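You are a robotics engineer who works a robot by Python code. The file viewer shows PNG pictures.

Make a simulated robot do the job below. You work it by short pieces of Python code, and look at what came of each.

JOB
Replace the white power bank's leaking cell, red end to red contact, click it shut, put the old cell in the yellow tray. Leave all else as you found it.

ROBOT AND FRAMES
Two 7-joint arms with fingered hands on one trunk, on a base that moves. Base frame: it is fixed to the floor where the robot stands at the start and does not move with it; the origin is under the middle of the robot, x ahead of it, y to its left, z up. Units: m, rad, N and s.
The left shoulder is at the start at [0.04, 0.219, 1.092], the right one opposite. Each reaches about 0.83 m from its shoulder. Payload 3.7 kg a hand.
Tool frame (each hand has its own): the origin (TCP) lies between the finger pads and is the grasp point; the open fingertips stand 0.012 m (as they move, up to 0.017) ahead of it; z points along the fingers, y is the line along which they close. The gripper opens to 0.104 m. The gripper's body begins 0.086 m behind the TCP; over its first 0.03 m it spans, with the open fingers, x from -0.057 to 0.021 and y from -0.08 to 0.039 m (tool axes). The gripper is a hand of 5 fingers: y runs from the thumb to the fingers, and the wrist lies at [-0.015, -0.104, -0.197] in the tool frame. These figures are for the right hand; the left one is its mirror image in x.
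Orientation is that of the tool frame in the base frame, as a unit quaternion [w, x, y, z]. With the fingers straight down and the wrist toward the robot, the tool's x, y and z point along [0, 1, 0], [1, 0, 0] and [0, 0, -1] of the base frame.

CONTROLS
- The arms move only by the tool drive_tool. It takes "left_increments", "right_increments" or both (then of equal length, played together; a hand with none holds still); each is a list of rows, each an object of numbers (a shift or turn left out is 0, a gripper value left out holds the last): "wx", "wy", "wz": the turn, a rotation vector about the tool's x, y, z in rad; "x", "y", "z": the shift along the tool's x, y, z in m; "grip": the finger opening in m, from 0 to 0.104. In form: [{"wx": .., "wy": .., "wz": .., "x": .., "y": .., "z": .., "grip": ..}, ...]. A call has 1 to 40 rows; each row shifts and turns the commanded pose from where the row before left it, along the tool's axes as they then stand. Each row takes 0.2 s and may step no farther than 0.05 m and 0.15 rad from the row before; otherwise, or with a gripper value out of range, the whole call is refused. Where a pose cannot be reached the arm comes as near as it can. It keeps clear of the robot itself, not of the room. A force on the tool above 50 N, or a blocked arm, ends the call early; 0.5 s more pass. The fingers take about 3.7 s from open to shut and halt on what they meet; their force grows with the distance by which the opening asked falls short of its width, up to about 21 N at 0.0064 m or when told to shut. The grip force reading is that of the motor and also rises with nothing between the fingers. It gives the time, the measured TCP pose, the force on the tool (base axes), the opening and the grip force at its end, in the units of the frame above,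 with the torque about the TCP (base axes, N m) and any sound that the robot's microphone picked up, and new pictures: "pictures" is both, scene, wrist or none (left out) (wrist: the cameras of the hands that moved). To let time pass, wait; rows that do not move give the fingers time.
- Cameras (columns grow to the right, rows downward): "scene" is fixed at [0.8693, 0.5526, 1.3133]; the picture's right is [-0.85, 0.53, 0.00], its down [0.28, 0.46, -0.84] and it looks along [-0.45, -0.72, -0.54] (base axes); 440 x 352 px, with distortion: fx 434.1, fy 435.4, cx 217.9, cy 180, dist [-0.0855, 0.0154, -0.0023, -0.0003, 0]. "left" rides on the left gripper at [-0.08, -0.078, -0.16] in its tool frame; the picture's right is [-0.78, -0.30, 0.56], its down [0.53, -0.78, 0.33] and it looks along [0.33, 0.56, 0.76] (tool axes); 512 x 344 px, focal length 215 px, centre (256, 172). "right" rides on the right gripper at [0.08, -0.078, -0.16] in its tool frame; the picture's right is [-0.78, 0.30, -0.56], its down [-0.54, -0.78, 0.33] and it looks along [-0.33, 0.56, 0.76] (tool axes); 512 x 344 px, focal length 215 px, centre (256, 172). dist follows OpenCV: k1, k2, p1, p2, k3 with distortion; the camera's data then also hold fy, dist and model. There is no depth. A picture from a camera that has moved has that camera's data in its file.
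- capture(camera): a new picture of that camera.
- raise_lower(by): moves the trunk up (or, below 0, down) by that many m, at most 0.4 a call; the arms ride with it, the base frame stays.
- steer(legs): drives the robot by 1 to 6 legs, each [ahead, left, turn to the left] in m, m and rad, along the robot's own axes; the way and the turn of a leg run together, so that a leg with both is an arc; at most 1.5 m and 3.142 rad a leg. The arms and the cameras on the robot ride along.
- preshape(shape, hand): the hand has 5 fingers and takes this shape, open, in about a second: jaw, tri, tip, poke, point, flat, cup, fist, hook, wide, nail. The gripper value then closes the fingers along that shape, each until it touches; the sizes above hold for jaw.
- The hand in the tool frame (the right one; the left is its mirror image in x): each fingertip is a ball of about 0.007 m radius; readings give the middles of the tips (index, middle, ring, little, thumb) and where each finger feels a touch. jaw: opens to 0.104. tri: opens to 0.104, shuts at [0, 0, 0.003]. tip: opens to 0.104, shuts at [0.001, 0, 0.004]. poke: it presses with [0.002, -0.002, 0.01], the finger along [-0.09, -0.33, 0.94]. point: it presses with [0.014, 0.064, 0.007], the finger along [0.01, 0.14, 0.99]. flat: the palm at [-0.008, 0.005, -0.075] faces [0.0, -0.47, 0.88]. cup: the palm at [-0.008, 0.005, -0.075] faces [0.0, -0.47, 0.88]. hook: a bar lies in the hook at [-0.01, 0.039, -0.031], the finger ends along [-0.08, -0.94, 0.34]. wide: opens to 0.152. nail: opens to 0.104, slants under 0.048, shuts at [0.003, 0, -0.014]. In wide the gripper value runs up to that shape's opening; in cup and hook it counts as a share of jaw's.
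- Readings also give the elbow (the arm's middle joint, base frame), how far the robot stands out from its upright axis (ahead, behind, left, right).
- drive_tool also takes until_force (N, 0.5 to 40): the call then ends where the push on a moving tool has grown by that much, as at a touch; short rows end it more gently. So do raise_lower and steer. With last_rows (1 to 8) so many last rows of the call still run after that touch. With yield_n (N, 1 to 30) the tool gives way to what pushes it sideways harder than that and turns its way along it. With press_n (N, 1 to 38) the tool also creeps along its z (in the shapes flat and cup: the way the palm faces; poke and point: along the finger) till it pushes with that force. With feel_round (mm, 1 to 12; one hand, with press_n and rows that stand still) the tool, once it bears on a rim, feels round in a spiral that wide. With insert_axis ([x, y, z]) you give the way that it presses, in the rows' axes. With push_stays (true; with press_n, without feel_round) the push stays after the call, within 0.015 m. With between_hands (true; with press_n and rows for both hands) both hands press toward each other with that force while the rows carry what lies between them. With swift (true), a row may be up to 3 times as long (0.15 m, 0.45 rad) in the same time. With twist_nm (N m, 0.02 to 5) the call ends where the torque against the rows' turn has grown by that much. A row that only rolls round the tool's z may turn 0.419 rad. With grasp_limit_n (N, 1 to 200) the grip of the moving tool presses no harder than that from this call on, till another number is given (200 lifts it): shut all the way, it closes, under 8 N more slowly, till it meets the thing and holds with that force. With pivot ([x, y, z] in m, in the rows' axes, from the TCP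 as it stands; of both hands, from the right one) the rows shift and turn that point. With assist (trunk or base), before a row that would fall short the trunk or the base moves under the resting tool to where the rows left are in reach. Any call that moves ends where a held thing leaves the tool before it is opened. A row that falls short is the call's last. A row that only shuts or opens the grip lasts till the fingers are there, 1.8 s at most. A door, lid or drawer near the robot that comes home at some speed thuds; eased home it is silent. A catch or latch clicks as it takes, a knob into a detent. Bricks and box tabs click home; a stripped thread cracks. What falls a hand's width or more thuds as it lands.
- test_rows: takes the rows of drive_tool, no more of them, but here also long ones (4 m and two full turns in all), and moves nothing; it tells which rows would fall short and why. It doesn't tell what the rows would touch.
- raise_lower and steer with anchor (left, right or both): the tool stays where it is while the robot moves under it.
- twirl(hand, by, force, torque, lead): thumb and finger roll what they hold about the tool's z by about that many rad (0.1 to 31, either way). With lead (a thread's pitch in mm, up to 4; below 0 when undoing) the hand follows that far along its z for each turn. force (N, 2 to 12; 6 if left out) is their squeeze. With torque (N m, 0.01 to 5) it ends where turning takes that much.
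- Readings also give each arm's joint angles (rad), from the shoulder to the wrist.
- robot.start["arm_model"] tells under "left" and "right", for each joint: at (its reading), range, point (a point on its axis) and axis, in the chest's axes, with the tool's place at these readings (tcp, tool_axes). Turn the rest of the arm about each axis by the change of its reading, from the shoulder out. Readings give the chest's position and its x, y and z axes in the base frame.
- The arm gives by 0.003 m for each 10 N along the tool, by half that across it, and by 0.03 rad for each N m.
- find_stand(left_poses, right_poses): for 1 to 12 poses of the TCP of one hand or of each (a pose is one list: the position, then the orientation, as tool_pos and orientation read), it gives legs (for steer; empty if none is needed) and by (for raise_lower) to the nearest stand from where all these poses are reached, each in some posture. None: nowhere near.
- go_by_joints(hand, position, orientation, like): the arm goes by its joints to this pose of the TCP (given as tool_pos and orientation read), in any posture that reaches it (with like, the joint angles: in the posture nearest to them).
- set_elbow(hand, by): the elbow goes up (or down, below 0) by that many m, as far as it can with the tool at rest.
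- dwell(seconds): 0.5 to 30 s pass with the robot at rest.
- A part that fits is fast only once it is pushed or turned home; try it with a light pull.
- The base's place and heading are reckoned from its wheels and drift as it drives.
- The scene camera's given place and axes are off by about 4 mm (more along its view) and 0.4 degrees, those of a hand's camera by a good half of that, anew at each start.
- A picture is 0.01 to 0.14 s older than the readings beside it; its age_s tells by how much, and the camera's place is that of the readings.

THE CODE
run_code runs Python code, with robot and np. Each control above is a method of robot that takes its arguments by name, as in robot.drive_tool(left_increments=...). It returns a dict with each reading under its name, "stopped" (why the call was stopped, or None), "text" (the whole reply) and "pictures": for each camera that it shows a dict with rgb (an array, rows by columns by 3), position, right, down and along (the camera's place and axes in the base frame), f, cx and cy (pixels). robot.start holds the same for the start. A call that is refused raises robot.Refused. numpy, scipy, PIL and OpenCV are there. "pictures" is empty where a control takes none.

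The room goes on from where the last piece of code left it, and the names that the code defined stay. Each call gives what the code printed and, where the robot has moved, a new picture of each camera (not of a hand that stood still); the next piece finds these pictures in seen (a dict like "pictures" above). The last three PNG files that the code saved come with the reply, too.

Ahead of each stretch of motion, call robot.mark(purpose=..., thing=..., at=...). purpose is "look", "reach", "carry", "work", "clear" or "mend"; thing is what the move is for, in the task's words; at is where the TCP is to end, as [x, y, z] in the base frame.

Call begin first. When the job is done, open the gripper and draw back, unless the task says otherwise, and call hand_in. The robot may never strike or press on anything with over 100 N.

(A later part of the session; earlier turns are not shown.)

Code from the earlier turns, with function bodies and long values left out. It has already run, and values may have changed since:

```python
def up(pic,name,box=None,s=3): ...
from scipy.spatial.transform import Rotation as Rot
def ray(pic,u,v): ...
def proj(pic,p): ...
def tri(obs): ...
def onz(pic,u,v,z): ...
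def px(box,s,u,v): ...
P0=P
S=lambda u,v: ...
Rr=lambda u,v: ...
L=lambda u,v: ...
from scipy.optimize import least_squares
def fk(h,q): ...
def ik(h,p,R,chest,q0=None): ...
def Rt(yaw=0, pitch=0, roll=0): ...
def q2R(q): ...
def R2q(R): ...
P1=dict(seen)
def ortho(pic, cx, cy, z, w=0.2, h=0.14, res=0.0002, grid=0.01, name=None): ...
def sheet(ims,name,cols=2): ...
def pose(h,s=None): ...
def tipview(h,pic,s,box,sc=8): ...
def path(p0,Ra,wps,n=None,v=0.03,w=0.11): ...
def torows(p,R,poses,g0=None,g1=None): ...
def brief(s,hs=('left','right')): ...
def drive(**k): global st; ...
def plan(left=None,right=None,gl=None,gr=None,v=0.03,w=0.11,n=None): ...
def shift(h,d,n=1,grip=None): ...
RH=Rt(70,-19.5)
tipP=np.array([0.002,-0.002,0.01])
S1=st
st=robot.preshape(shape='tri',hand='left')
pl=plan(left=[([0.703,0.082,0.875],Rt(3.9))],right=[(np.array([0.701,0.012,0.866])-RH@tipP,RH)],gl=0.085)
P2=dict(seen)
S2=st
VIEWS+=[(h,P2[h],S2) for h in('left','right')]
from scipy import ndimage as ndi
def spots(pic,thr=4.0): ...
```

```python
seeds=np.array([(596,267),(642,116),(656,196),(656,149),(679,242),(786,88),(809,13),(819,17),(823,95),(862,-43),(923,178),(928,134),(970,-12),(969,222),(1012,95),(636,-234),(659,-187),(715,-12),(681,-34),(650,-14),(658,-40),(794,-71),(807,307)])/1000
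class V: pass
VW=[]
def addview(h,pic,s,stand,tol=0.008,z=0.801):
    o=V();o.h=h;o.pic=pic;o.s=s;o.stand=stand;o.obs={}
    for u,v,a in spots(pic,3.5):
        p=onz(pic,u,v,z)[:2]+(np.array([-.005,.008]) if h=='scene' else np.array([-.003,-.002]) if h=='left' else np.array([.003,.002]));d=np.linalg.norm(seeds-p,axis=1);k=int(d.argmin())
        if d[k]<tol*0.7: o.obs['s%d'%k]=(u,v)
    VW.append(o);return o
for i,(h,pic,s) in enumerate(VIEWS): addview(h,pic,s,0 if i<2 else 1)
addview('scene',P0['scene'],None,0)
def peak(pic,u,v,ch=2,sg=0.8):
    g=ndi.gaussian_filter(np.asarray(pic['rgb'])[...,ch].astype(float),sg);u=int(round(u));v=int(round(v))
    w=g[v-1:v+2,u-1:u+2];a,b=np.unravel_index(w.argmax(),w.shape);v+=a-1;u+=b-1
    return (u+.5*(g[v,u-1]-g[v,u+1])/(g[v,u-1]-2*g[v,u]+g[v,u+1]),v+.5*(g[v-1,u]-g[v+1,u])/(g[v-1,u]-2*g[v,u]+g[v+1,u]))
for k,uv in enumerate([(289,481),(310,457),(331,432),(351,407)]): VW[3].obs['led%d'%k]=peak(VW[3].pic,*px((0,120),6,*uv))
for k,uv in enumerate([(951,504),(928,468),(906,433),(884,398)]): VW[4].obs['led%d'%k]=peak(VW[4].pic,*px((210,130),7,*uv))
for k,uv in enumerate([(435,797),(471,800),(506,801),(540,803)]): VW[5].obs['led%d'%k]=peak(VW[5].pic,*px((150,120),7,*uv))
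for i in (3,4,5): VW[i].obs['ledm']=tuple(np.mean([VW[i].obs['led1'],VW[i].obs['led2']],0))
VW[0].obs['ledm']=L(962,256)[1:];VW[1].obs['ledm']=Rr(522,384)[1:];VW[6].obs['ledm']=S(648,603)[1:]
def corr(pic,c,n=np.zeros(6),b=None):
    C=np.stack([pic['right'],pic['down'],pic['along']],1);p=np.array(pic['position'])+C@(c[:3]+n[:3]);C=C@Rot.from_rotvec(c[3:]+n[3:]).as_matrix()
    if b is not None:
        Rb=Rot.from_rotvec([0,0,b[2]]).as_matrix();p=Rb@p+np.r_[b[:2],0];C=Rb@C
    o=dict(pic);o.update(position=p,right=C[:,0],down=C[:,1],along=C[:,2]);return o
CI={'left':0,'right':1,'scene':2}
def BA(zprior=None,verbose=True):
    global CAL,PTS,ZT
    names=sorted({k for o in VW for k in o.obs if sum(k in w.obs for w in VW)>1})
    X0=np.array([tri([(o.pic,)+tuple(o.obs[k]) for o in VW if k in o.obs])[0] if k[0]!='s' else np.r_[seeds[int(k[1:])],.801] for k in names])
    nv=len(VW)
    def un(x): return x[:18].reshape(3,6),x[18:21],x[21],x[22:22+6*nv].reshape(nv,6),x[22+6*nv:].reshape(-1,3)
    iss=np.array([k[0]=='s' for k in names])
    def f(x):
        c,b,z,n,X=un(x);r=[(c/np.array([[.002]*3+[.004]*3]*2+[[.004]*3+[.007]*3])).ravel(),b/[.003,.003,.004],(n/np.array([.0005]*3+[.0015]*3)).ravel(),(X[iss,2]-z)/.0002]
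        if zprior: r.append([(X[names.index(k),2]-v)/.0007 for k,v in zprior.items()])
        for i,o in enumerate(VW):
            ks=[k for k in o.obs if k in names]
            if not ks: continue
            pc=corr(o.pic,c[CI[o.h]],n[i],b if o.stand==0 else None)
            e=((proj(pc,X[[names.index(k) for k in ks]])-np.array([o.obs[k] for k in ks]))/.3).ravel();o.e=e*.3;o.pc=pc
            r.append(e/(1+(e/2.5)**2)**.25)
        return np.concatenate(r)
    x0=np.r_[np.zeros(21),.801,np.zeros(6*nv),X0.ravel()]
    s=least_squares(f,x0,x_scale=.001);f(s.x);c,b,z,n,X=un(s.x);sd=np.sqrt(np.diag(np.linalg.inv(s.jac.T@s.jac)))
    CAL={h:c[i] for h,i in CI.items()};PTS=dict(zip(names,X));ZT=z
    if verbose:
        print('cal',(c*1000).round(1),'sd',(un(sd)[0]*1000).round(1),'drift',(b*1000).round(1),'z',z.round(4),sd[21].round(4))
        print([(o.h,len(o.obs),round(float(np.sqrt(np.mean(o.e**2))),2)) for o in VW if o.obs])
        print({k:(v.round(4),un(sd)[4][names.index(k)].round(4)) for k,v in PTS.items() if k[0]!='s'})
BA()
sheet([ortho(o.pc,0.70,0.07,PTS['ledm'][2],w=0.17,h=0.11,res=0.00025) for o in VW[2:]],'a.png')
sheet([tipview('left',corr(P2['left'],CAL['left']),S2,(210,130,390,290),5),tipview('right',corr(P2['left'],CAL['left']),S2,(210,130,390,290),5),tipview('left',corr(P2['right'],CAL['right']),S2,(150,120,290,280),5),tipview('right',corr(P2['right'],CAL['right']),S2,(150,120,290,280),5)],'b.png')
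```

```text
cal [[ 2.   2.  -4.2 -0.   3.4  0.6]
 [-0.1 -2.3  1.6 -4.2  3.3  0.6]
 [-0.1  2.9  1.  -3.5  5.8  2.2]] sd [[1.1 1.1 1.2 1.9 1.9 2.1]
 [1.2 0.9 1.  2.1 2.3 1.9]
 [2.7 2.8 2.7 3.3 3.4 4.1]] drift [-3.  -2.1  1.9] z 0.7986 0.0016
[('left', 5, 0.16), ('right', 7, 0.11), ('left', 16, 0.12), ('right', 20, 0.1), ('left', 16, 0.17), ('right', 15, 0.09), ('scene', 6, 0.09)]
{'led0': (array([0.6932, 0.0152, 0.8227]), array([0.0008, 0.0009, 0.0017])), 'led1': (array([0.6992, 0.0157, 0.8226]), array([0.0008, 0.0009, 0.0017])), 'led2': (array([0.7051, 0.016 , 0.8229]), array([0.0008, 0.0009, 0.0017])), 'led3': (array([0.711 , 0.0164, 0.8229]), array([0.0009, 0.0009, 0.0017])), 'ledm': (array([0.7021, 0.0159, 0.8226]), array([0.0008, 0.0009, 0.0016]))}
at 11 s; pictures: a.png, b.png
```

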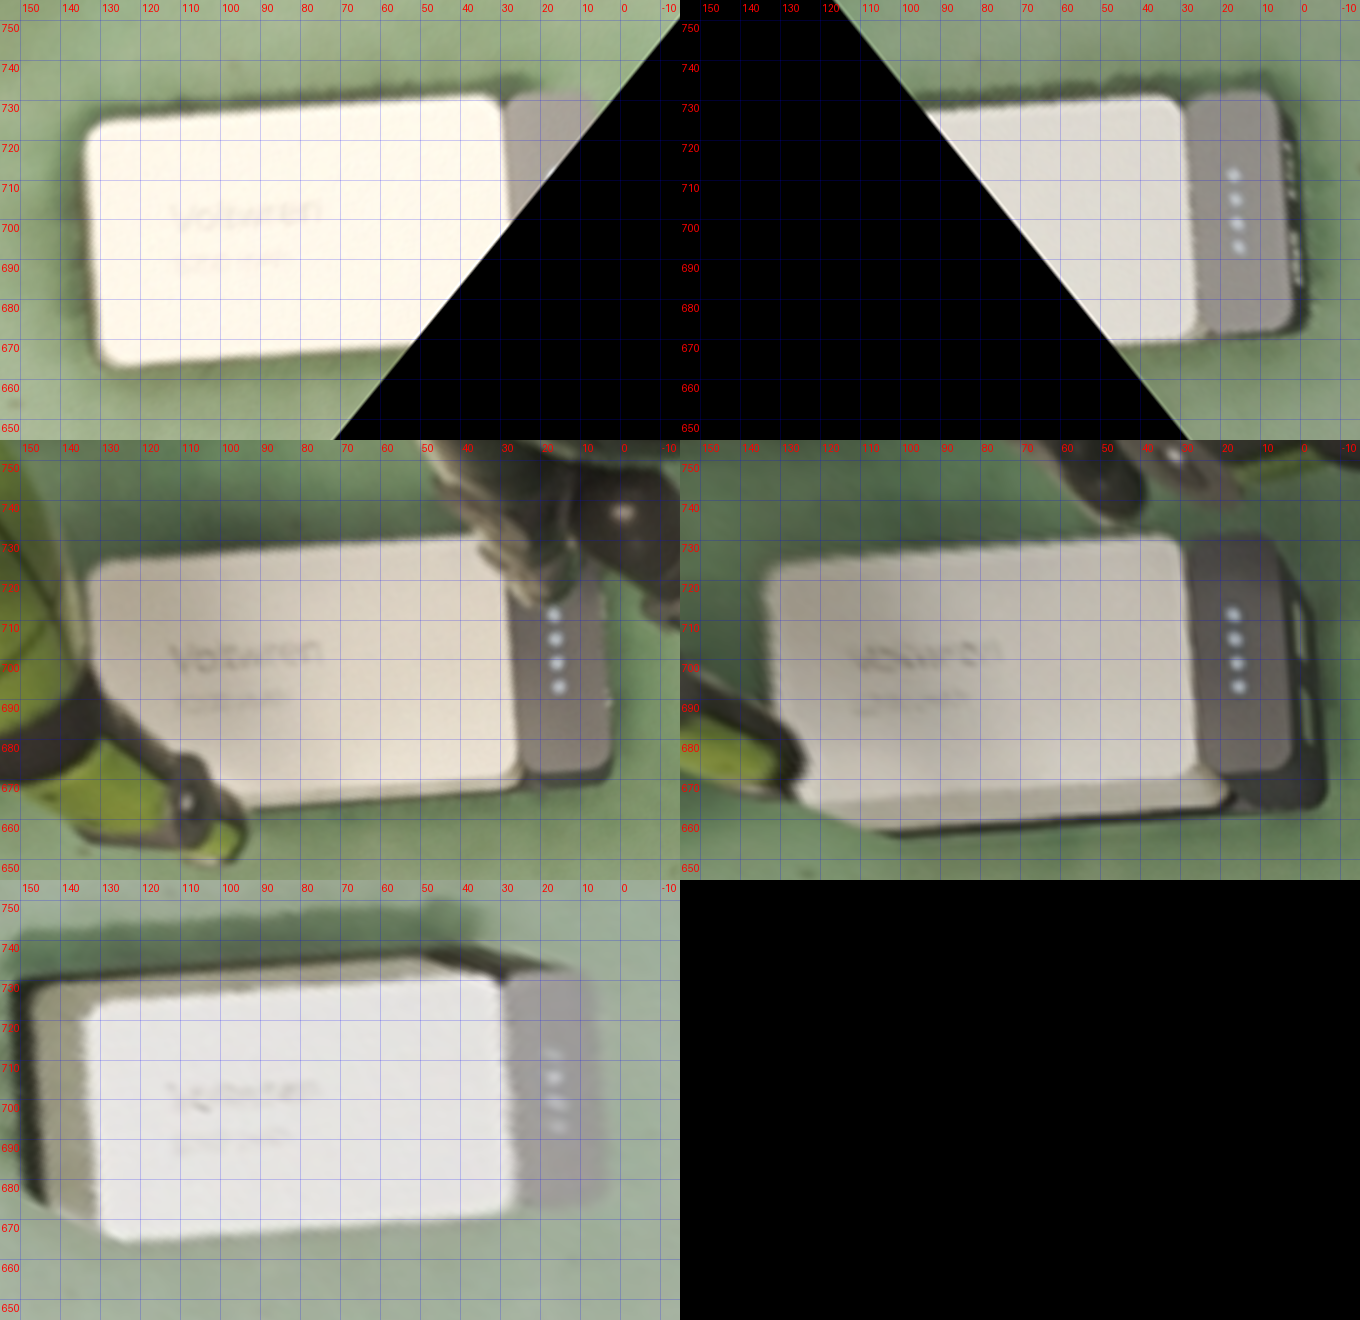

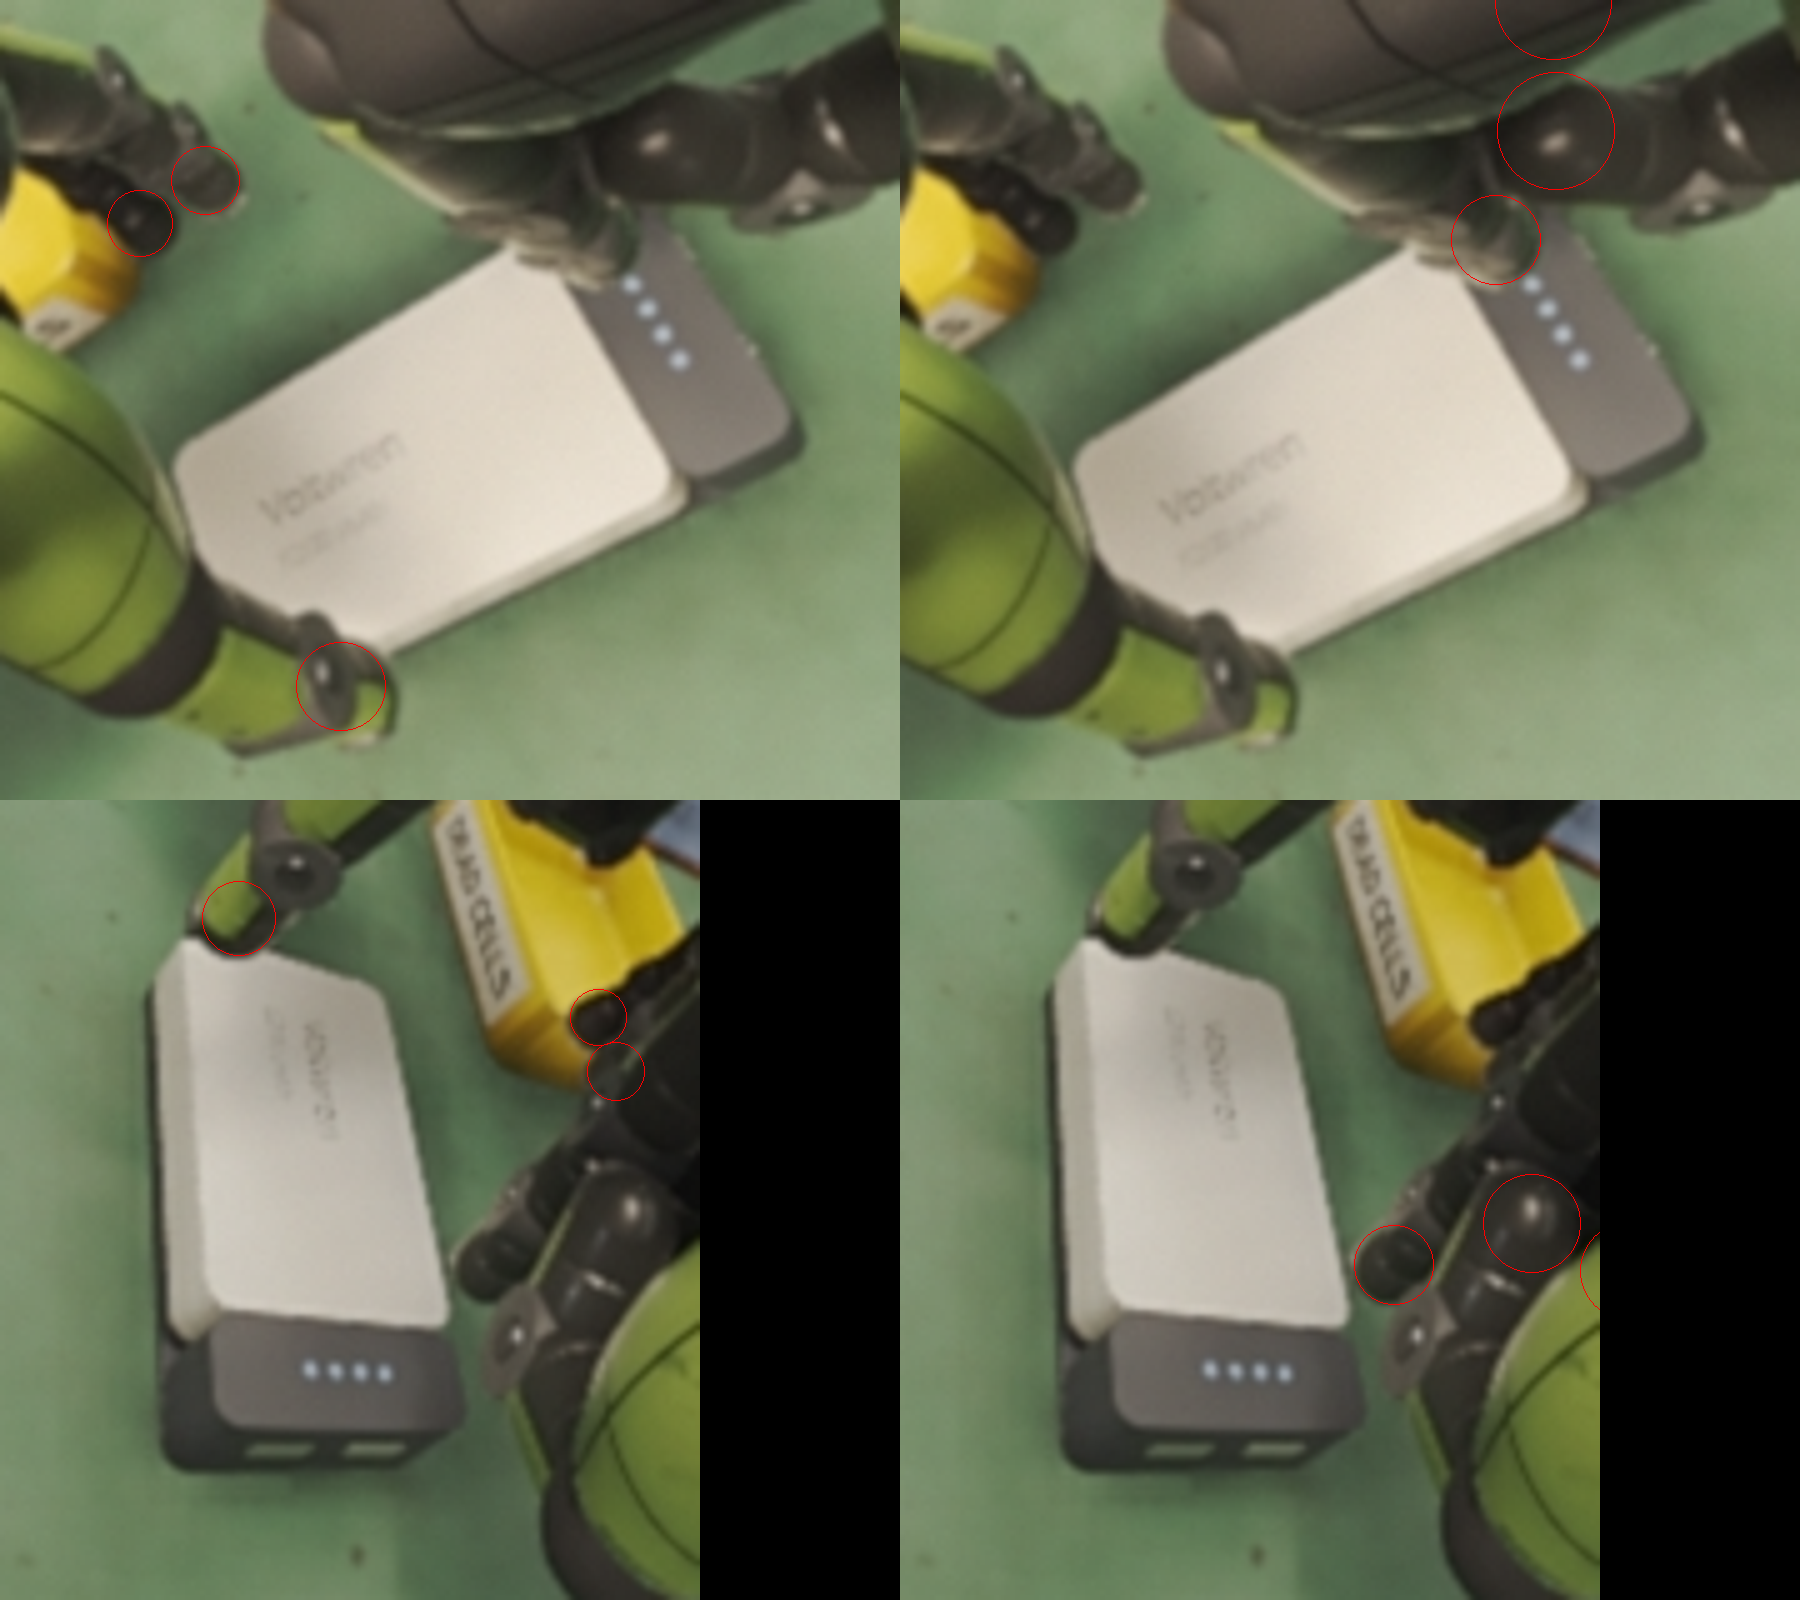

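```python
RH=Rt(70,-25)
ball=np.array([0.003,0.0008,0.0024])
robot.mark(purpose='reach',thing="white power bank's cover",at=[0.698,0.079,0.819])
drive(**plan(left=[([0.6978,0.079,0.8185],Rt(3.9))],right=[(np.array([0.7020,0.0165,0.823+0.007+0.005])-RH@ball,RH)],v=0.012))
robot.mark(purpose='work',thing="white power bank (hold it down by its head)",at=list(np.array([0.7020,0.0165,0.830])-RH@ball))
ax=[float(a) for a in pose('right')[1].T@np.array([0,0,-1.])]
drive(right_increments=[{}]*6,press_n=20,push_stays=True,insert_axis=ax)
print(st['right_fingertips'],st['left_fingertips'])
```

```text
t 13.2 stopped: None
  left [0.6979 0.0792 0.8165] ypr [ 3.8 -0.2  0.3] F [-0.7, 0.0, -0.7] M [0.0, 0.01, 0.01] w 0.0861 gf 0.1
  right [0.705  0.0117 0.8368] ypr [ 70.  -25.3   0.1] F [0.8, -0.7, 0.3] M [-0.01, 0.03, 0.01] w 0.0 gf 0.1
  >> left joints allow a turn about the tool's z of: [4.014, -1.571]
  >> right joints allow a turn about the tool's z of: [6.283, -1.047]
t 14.6 stopped: None
  left [0.697  0.0784 0.8184] ypr [ 3.8 -0.3  0.4] F [0.3, -0.7, -0.7] M [-0.02, -0.02, 0.02] w 0.0861 gf 0.2
  right [0.704  0.0132 0.8312] ypr [ 70.2 -26.3   0. ] F [-1.1, -4.1, 20.1] M [0.14, 0.06, 0.0] w 0.0 gf 0.1
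  >> left_mean force: [0.17, -0.06, -0.09]
  >> right_mean force: [-0.92, -2.91, 12.92]
  >> right_still pressing with: 20
  >> right_touch: [[0.0033, 0.0029, 0.0099], -, -, -, -]
  >> right joints allow a turn about the tool's z of: [2.269, -1.047]
[[0.0021, 0.0002, 0.0029], [-0.0093, -0.004, -0.0462], [-0.0243, -0.0064, -0.0555], [-0.037, -0.0079, -0.0616], [0.0057, -0.0033, -0.0414]] [[-0.0089, 0.0486, 0.0032], [0.009, 0.0497, 0.0035], [0.025, -0.0073, -0.0546], [0.0371, -0.0083, -0.0623], [-0.0001, -0.0501, 0.0035]]
at 15 s; pictures: scene, right, left
```

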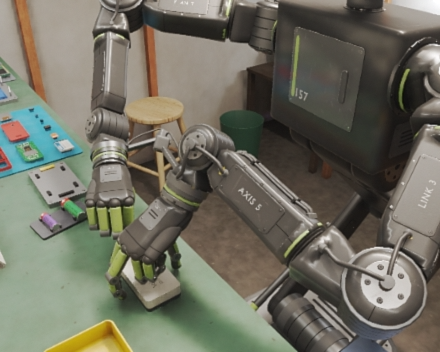

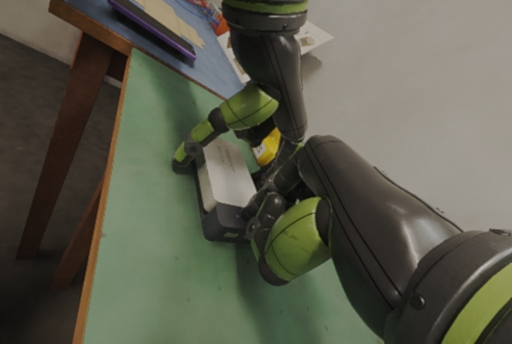

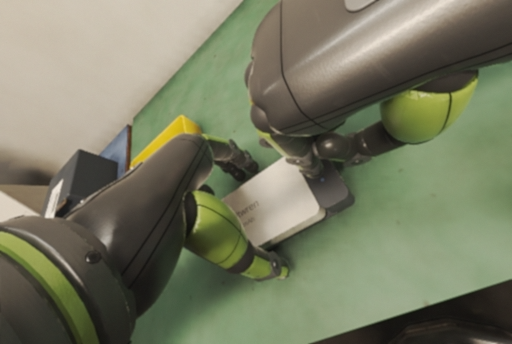

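```python
P3=dict(seen);S3=st
p,R=pose('right');print('touch',p+R@np.array([0.0033,0.0029,0.0099]))
robot.mark(purpose='work',thing="white power bank's cover (grip and pull off)",at=[0.698,0.079,0.85])
drive(left_increments=[{'grip':0.052},{},{}],grasp_limit_n=16)
print(st['left_fingertips'])
a=robot.capture(camera='left')['pictures']['left'];b=robot.capture(camera='right')['pictures']['right']
up(a,'l.png',(200,130,380,290),6);up(b,'r.png',(150,110,290,270),6)
```

```text
touch [0.70325542 0.0208898  0.82360905]
t 16.5 stopped: None
  left [0.6984 0.0794 0.8176] ypr [ 3.9 -0.3  0.3] F [1.5, -0.6, 0.2] M [-0.01, -0.03, -0.02] w 0.0543 gf 7.3
  right [0.7038 0.0141 0.8311] ypr [ 70.4 -26.3   0.1] F [-0.8, -2.9, 20.4] M [0.13, 0.06, 0.02] w 0.0 gf 0.0
  >> left_mean force: [1.15, -0.12, -0.24]
  >> left_touch: [[-0.0091, 0.0288, 0.0046], [0.0078, 0.0295, 0.0044], -, -, [0.0002, -0.031, 0.0033]]
  >> right_mean force: [-1.42, -4.3, 20.68]
  >> right_still pressing with: 20
  >> right_touch: [[0.0049, 0.0013, 0.0098], -, -, -, -]
  >> left joints allow a turn about the tool's z of: [4.014, -1.571]
[[-0.0089, 0.0346, 0.0042], [0.0088, 0.0342, 0.0042], [0.0249, -0.0062, -0.0636], [0.0365, -0.007, -0.0685], [-0.0001, -0.0364, 0.0026]]
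at 16 s; pictures: scene, left, l.png, r.png
```

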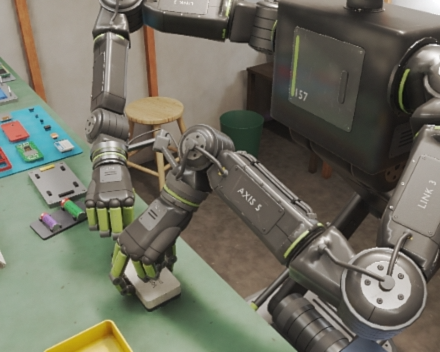

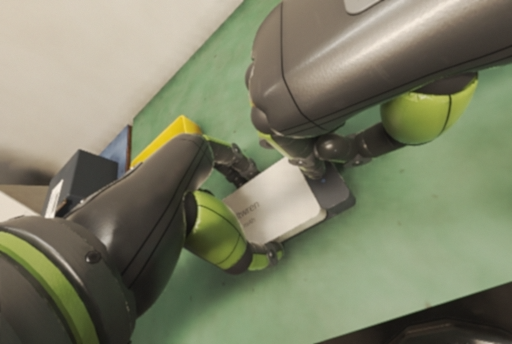

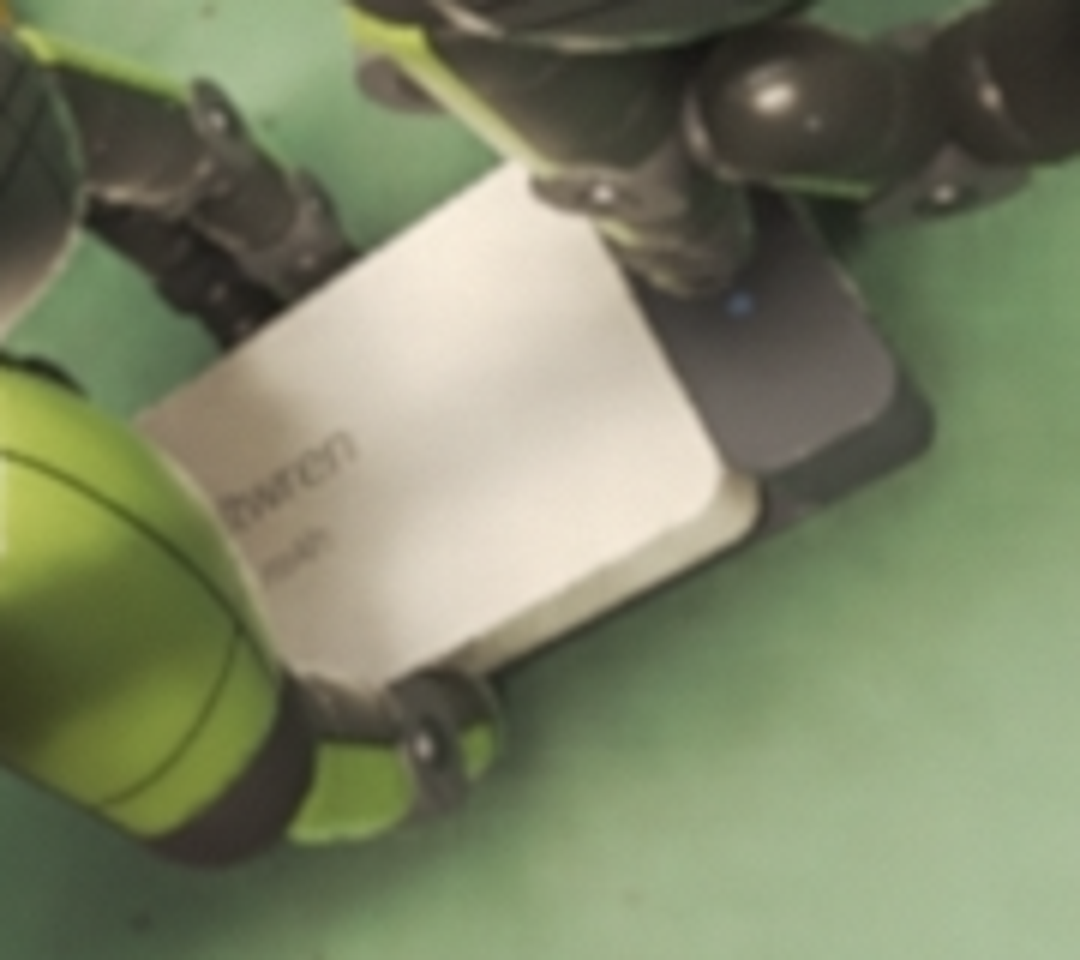

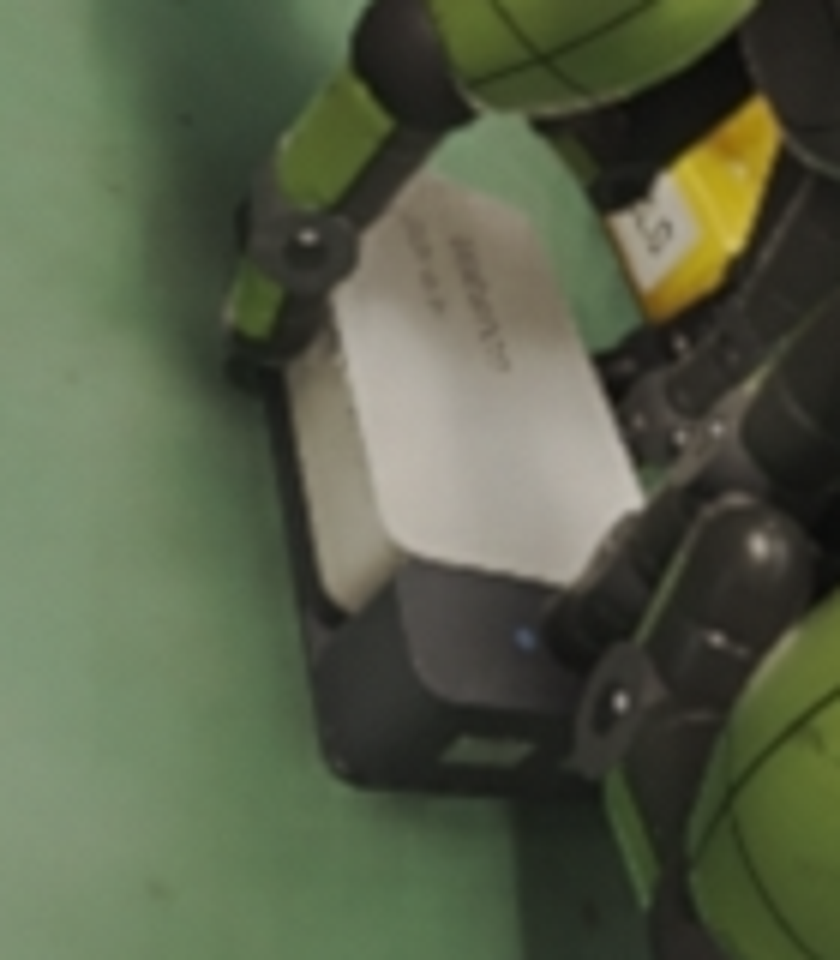

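```python
S4=st;P4={'left':a,'right':b}
drive(left_increments=[{'grip':0.046}]+[{'z':-0.001}]*8+[{},{}],until_force=14)
print(st['left_fingertips'])
def both():
    return robot.capture(camera='left')['pictures']['left'],robot.capture(camera='right')['pictures']['right']
a,b=both()
up(a,'l.png',(200,130,380,290),6);up(b,'r.png',(150,110,290,270),6)
```

```text
t 18.8 stopped: None
  left [0.6958 0.0795 0.8275] ypr [ 4.1 -0.3  0.5] F [0.5, 4.0, -1.2] M [0.03, 0.01, 0.09] w 0.0527 gf 16.0
  right [0.7042 0.0137 0.8322] ypr [ 70.2 -26.4   0. ] F [-0.8, -2.7, 19.9] M [0.15, 0.02, 0.0] w 0.0 gf 0.0
  >> left_mean force: [-0.45, 3.31, -0.68]
  >> left_touch: [[-0.0079, 0.0289, 0.0038], [0.0091, 0.0293, 0.0043], -, -, [-0.0005, -0.0303, 0.0027]]
  >> right_mean force: [-0.53, -3.1, 19.48]
  >> right_still pressing with: 20
  >> right_touch: [[0.0034, 0.0049, 0.0103], -, -, -, -]
  >> left joints allow a turn about the tool's z of: [4.014, -1.571]
  >> heard: pop
[[-0.0079, 0.034, 0.0035], [0.0094, 0.0327, 0.0039], [0.0248, -0.0043, -0.065], [0.0373, -0.0059, -0.0702], [-0.0001, -0.0364, 0.0026]]
at 19 s; pictures: scene, left, l.png, r.png
```

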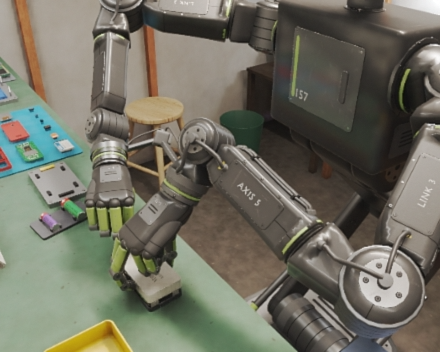

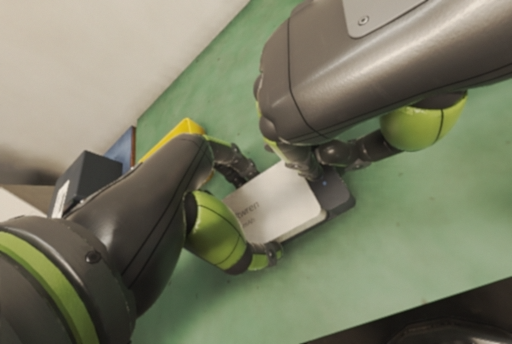

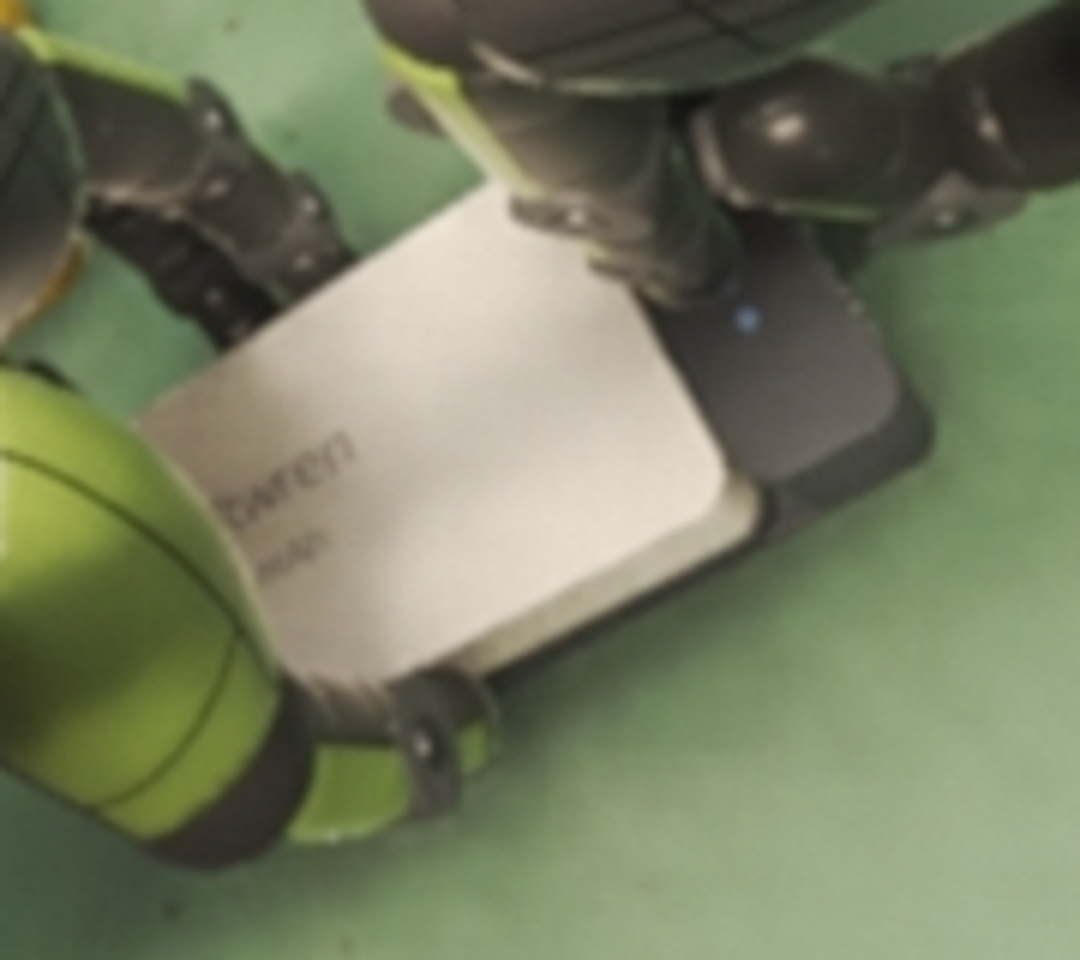

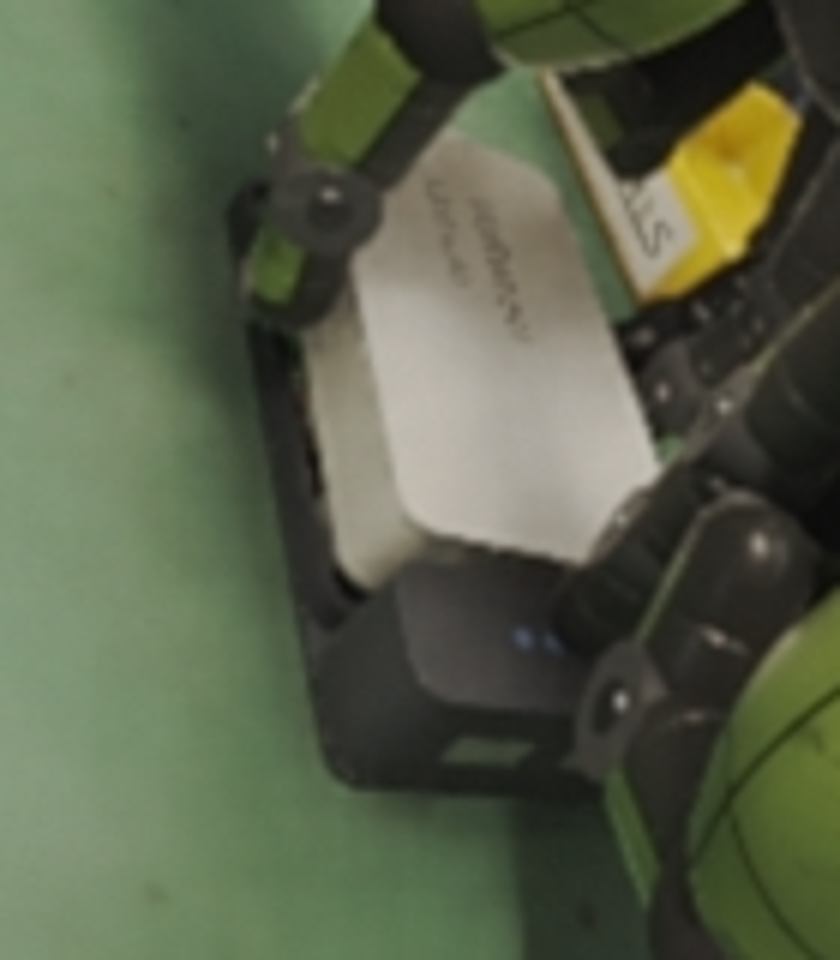

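```python
S5=st;P5={'left':a,'right':b}
ax=[float(x) for x in pose('right')[1].T@np.array([0,0,-1.])]
drive(right_increments=[{'wx':-0.05}]*3,pivot=[0.003,0.0025,0.0095],press_n=12,push_stays=True,insert_axis=ax)
robot.mark(purpose='carry',thing="white power bank's cover",at=[0.698,0.080,0.85])
drive(left_increments=[{'z':-0.003},{'z':-0.005},{'z':-0.006},{'z':-0.006},{'z':-0.004}],until_force=6)
a,b=both()
up(a,'l.png',(200,130,380,290),6);up(b,'r.png',(150,90,290,270),6)
```

```text
t 19.9 stopped: None
  left [0.6962 0.0792 0.8271] ypr [ 4.  -0.3  0.2] F [0.0, 2.5, -1.1] M [0.0, 0.02, 0.05] w 0.0527 gf 15.7
  right [0.7037 0.013  0.8313] ypr [ 70.2 -34.1  -0.2] F [2.0, 0.6, 9.9] M [0.07, 0.02, -0.03] w 0.0 gf 0.1
  >> left_touch: [[-0.0074, 0.0289, 0.0032], [0.009, 0.0295, 0.0036], -, -, [-0.0002, -0.0314, 0.0032]]
  >> right_still pressing with: 12
  >> right_touch: [[0.0034, -0.0012, 0.0063], -, -, -, -]
  >> right joints allow a turn about the tool's z of: [0.175, -1.222]
t 21.5 stopped: None
  left [0.6969 0.079  0.8505] ypr [ 3.8 -0.3  0.2] F [0.0, 0.6, -0.3] M [-0.04, 0.01, -0.02] w 0.0526 gf 15.9
  right [0.7033 0.013  0.8315] ypr [ 70.4 -34.4  -0.1] F [0.7, 0.7, 11.3] M [0.12, 0.01, -0.01] w 0.0 gf 0.0
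  >> left_touch: [[-0.0077, 0.0289, 0.0037], [0.0087, 0.0288, 0.0043], -, -, [-0.0002, -0.0309, 0.0029]]
  >> right_still pressing with: 12
  >> right_touch: [[0.0041, 0.0027, 0.01], -, -, -, -]
  >> left joints allow a turn about the tool's z of: [4.014, -1.745]
at 21 s; pictures: scene, right, left, l.png, r.png
```

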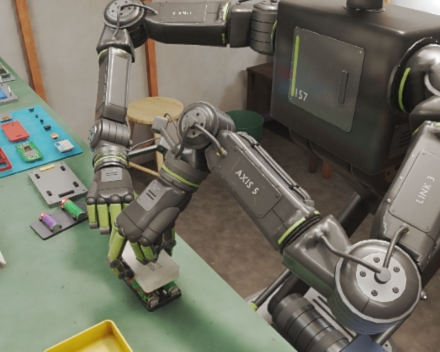

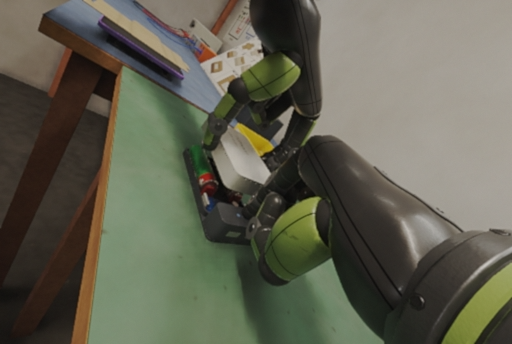

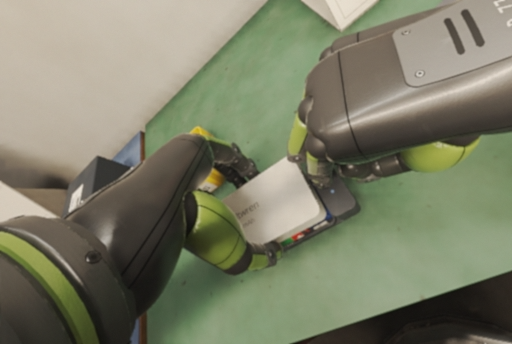

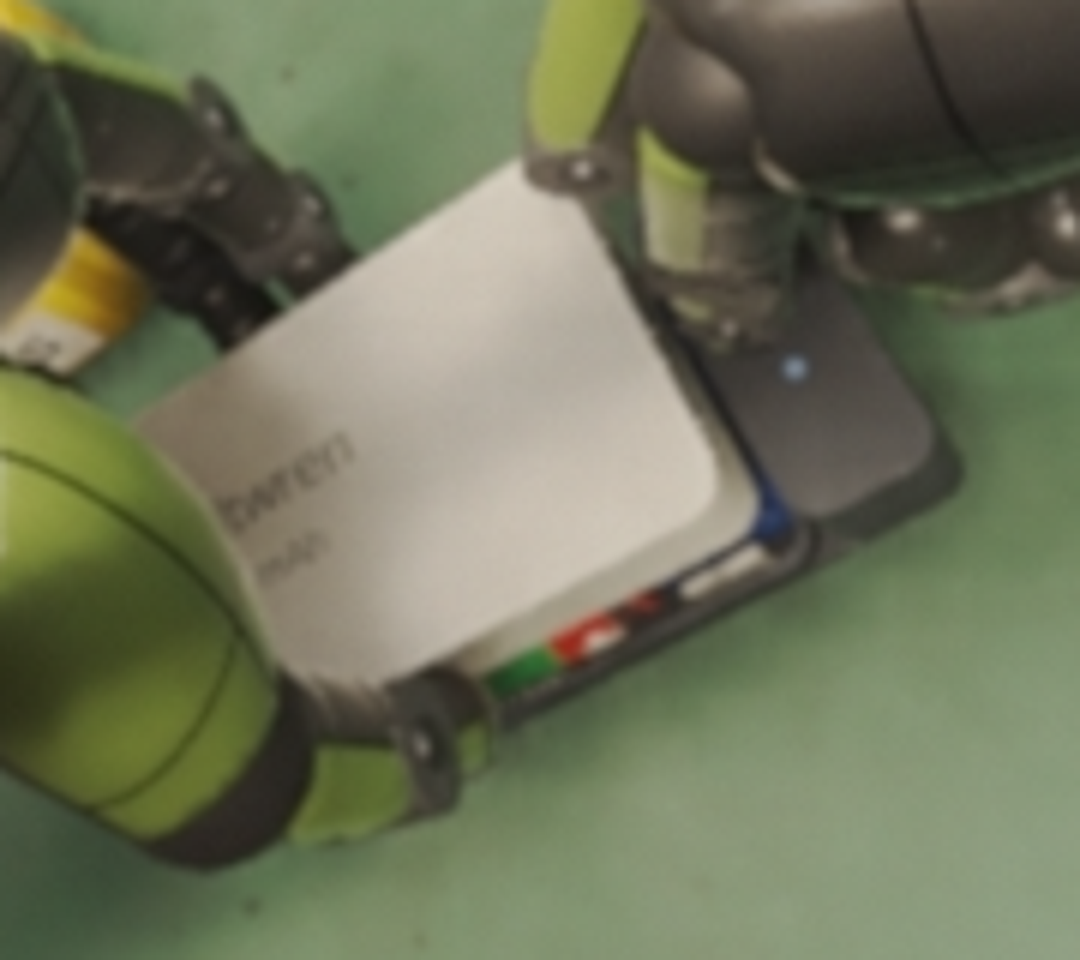

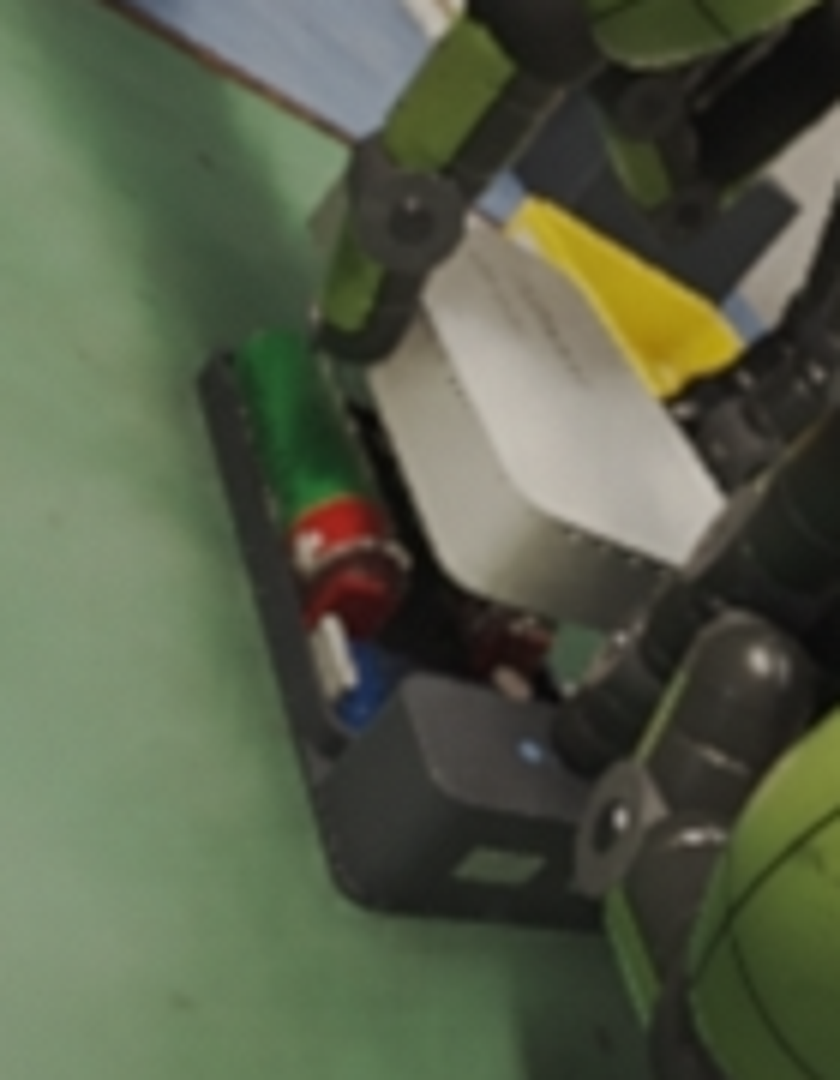

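```python
S6=st;P6={'left':a,'right':b}
robot.mark(purpose='carry',thing="white power bank's cover",at=[0.688,0.219,0.84])
drive(**plan(left=[([0.6925,0.149,0.857],Rt(3.9)),([0.688,0.219,0.840],Rt(3.9))],v=0.025))
a,b=both();P7={'left':a,'right':b};S7=st
up(a,'l.png',(332,100,512,260),7);up(b,'r.png',(150,110,290,250),7)
ortho(corr(a,CAL['left']),0.70,0.07,0.815,w=0.15,h=0.10,res=0.000125,name='a.png')
```

```text
t 24.3 stopped: None
  left [0.6906 0.2182 0.8415] ypr [3.9 0.3 0.2] F [0.8, 0.6, -1.1] M [0.04, 0.0, 0.0] w 0.0526 gf 15.4
  right [0.7034 0.0135 0.8316] ypr [ 70.2 -34.3  -0.1] F [1.2, -0.9, 11.9] M [0.07, -0.03, 0.02] w 0.0 gf 0.0
  >> left_touch: [[-0.0077, 0.0289, 0.004], [0.0086, 0.0294, 0.0046], -, -, [0.0, -0.0309, 0.0021]]
  >> right_still pressing with: 12
  >> right_touch: [[0.0029, -0.0009, 0.0076], -, -, -, -]
  >> left joints allow a turn about the tool's z of: [4.014, -1.745]
at 24 s; pictures: scene, left, l.png, r.png, a.png
```

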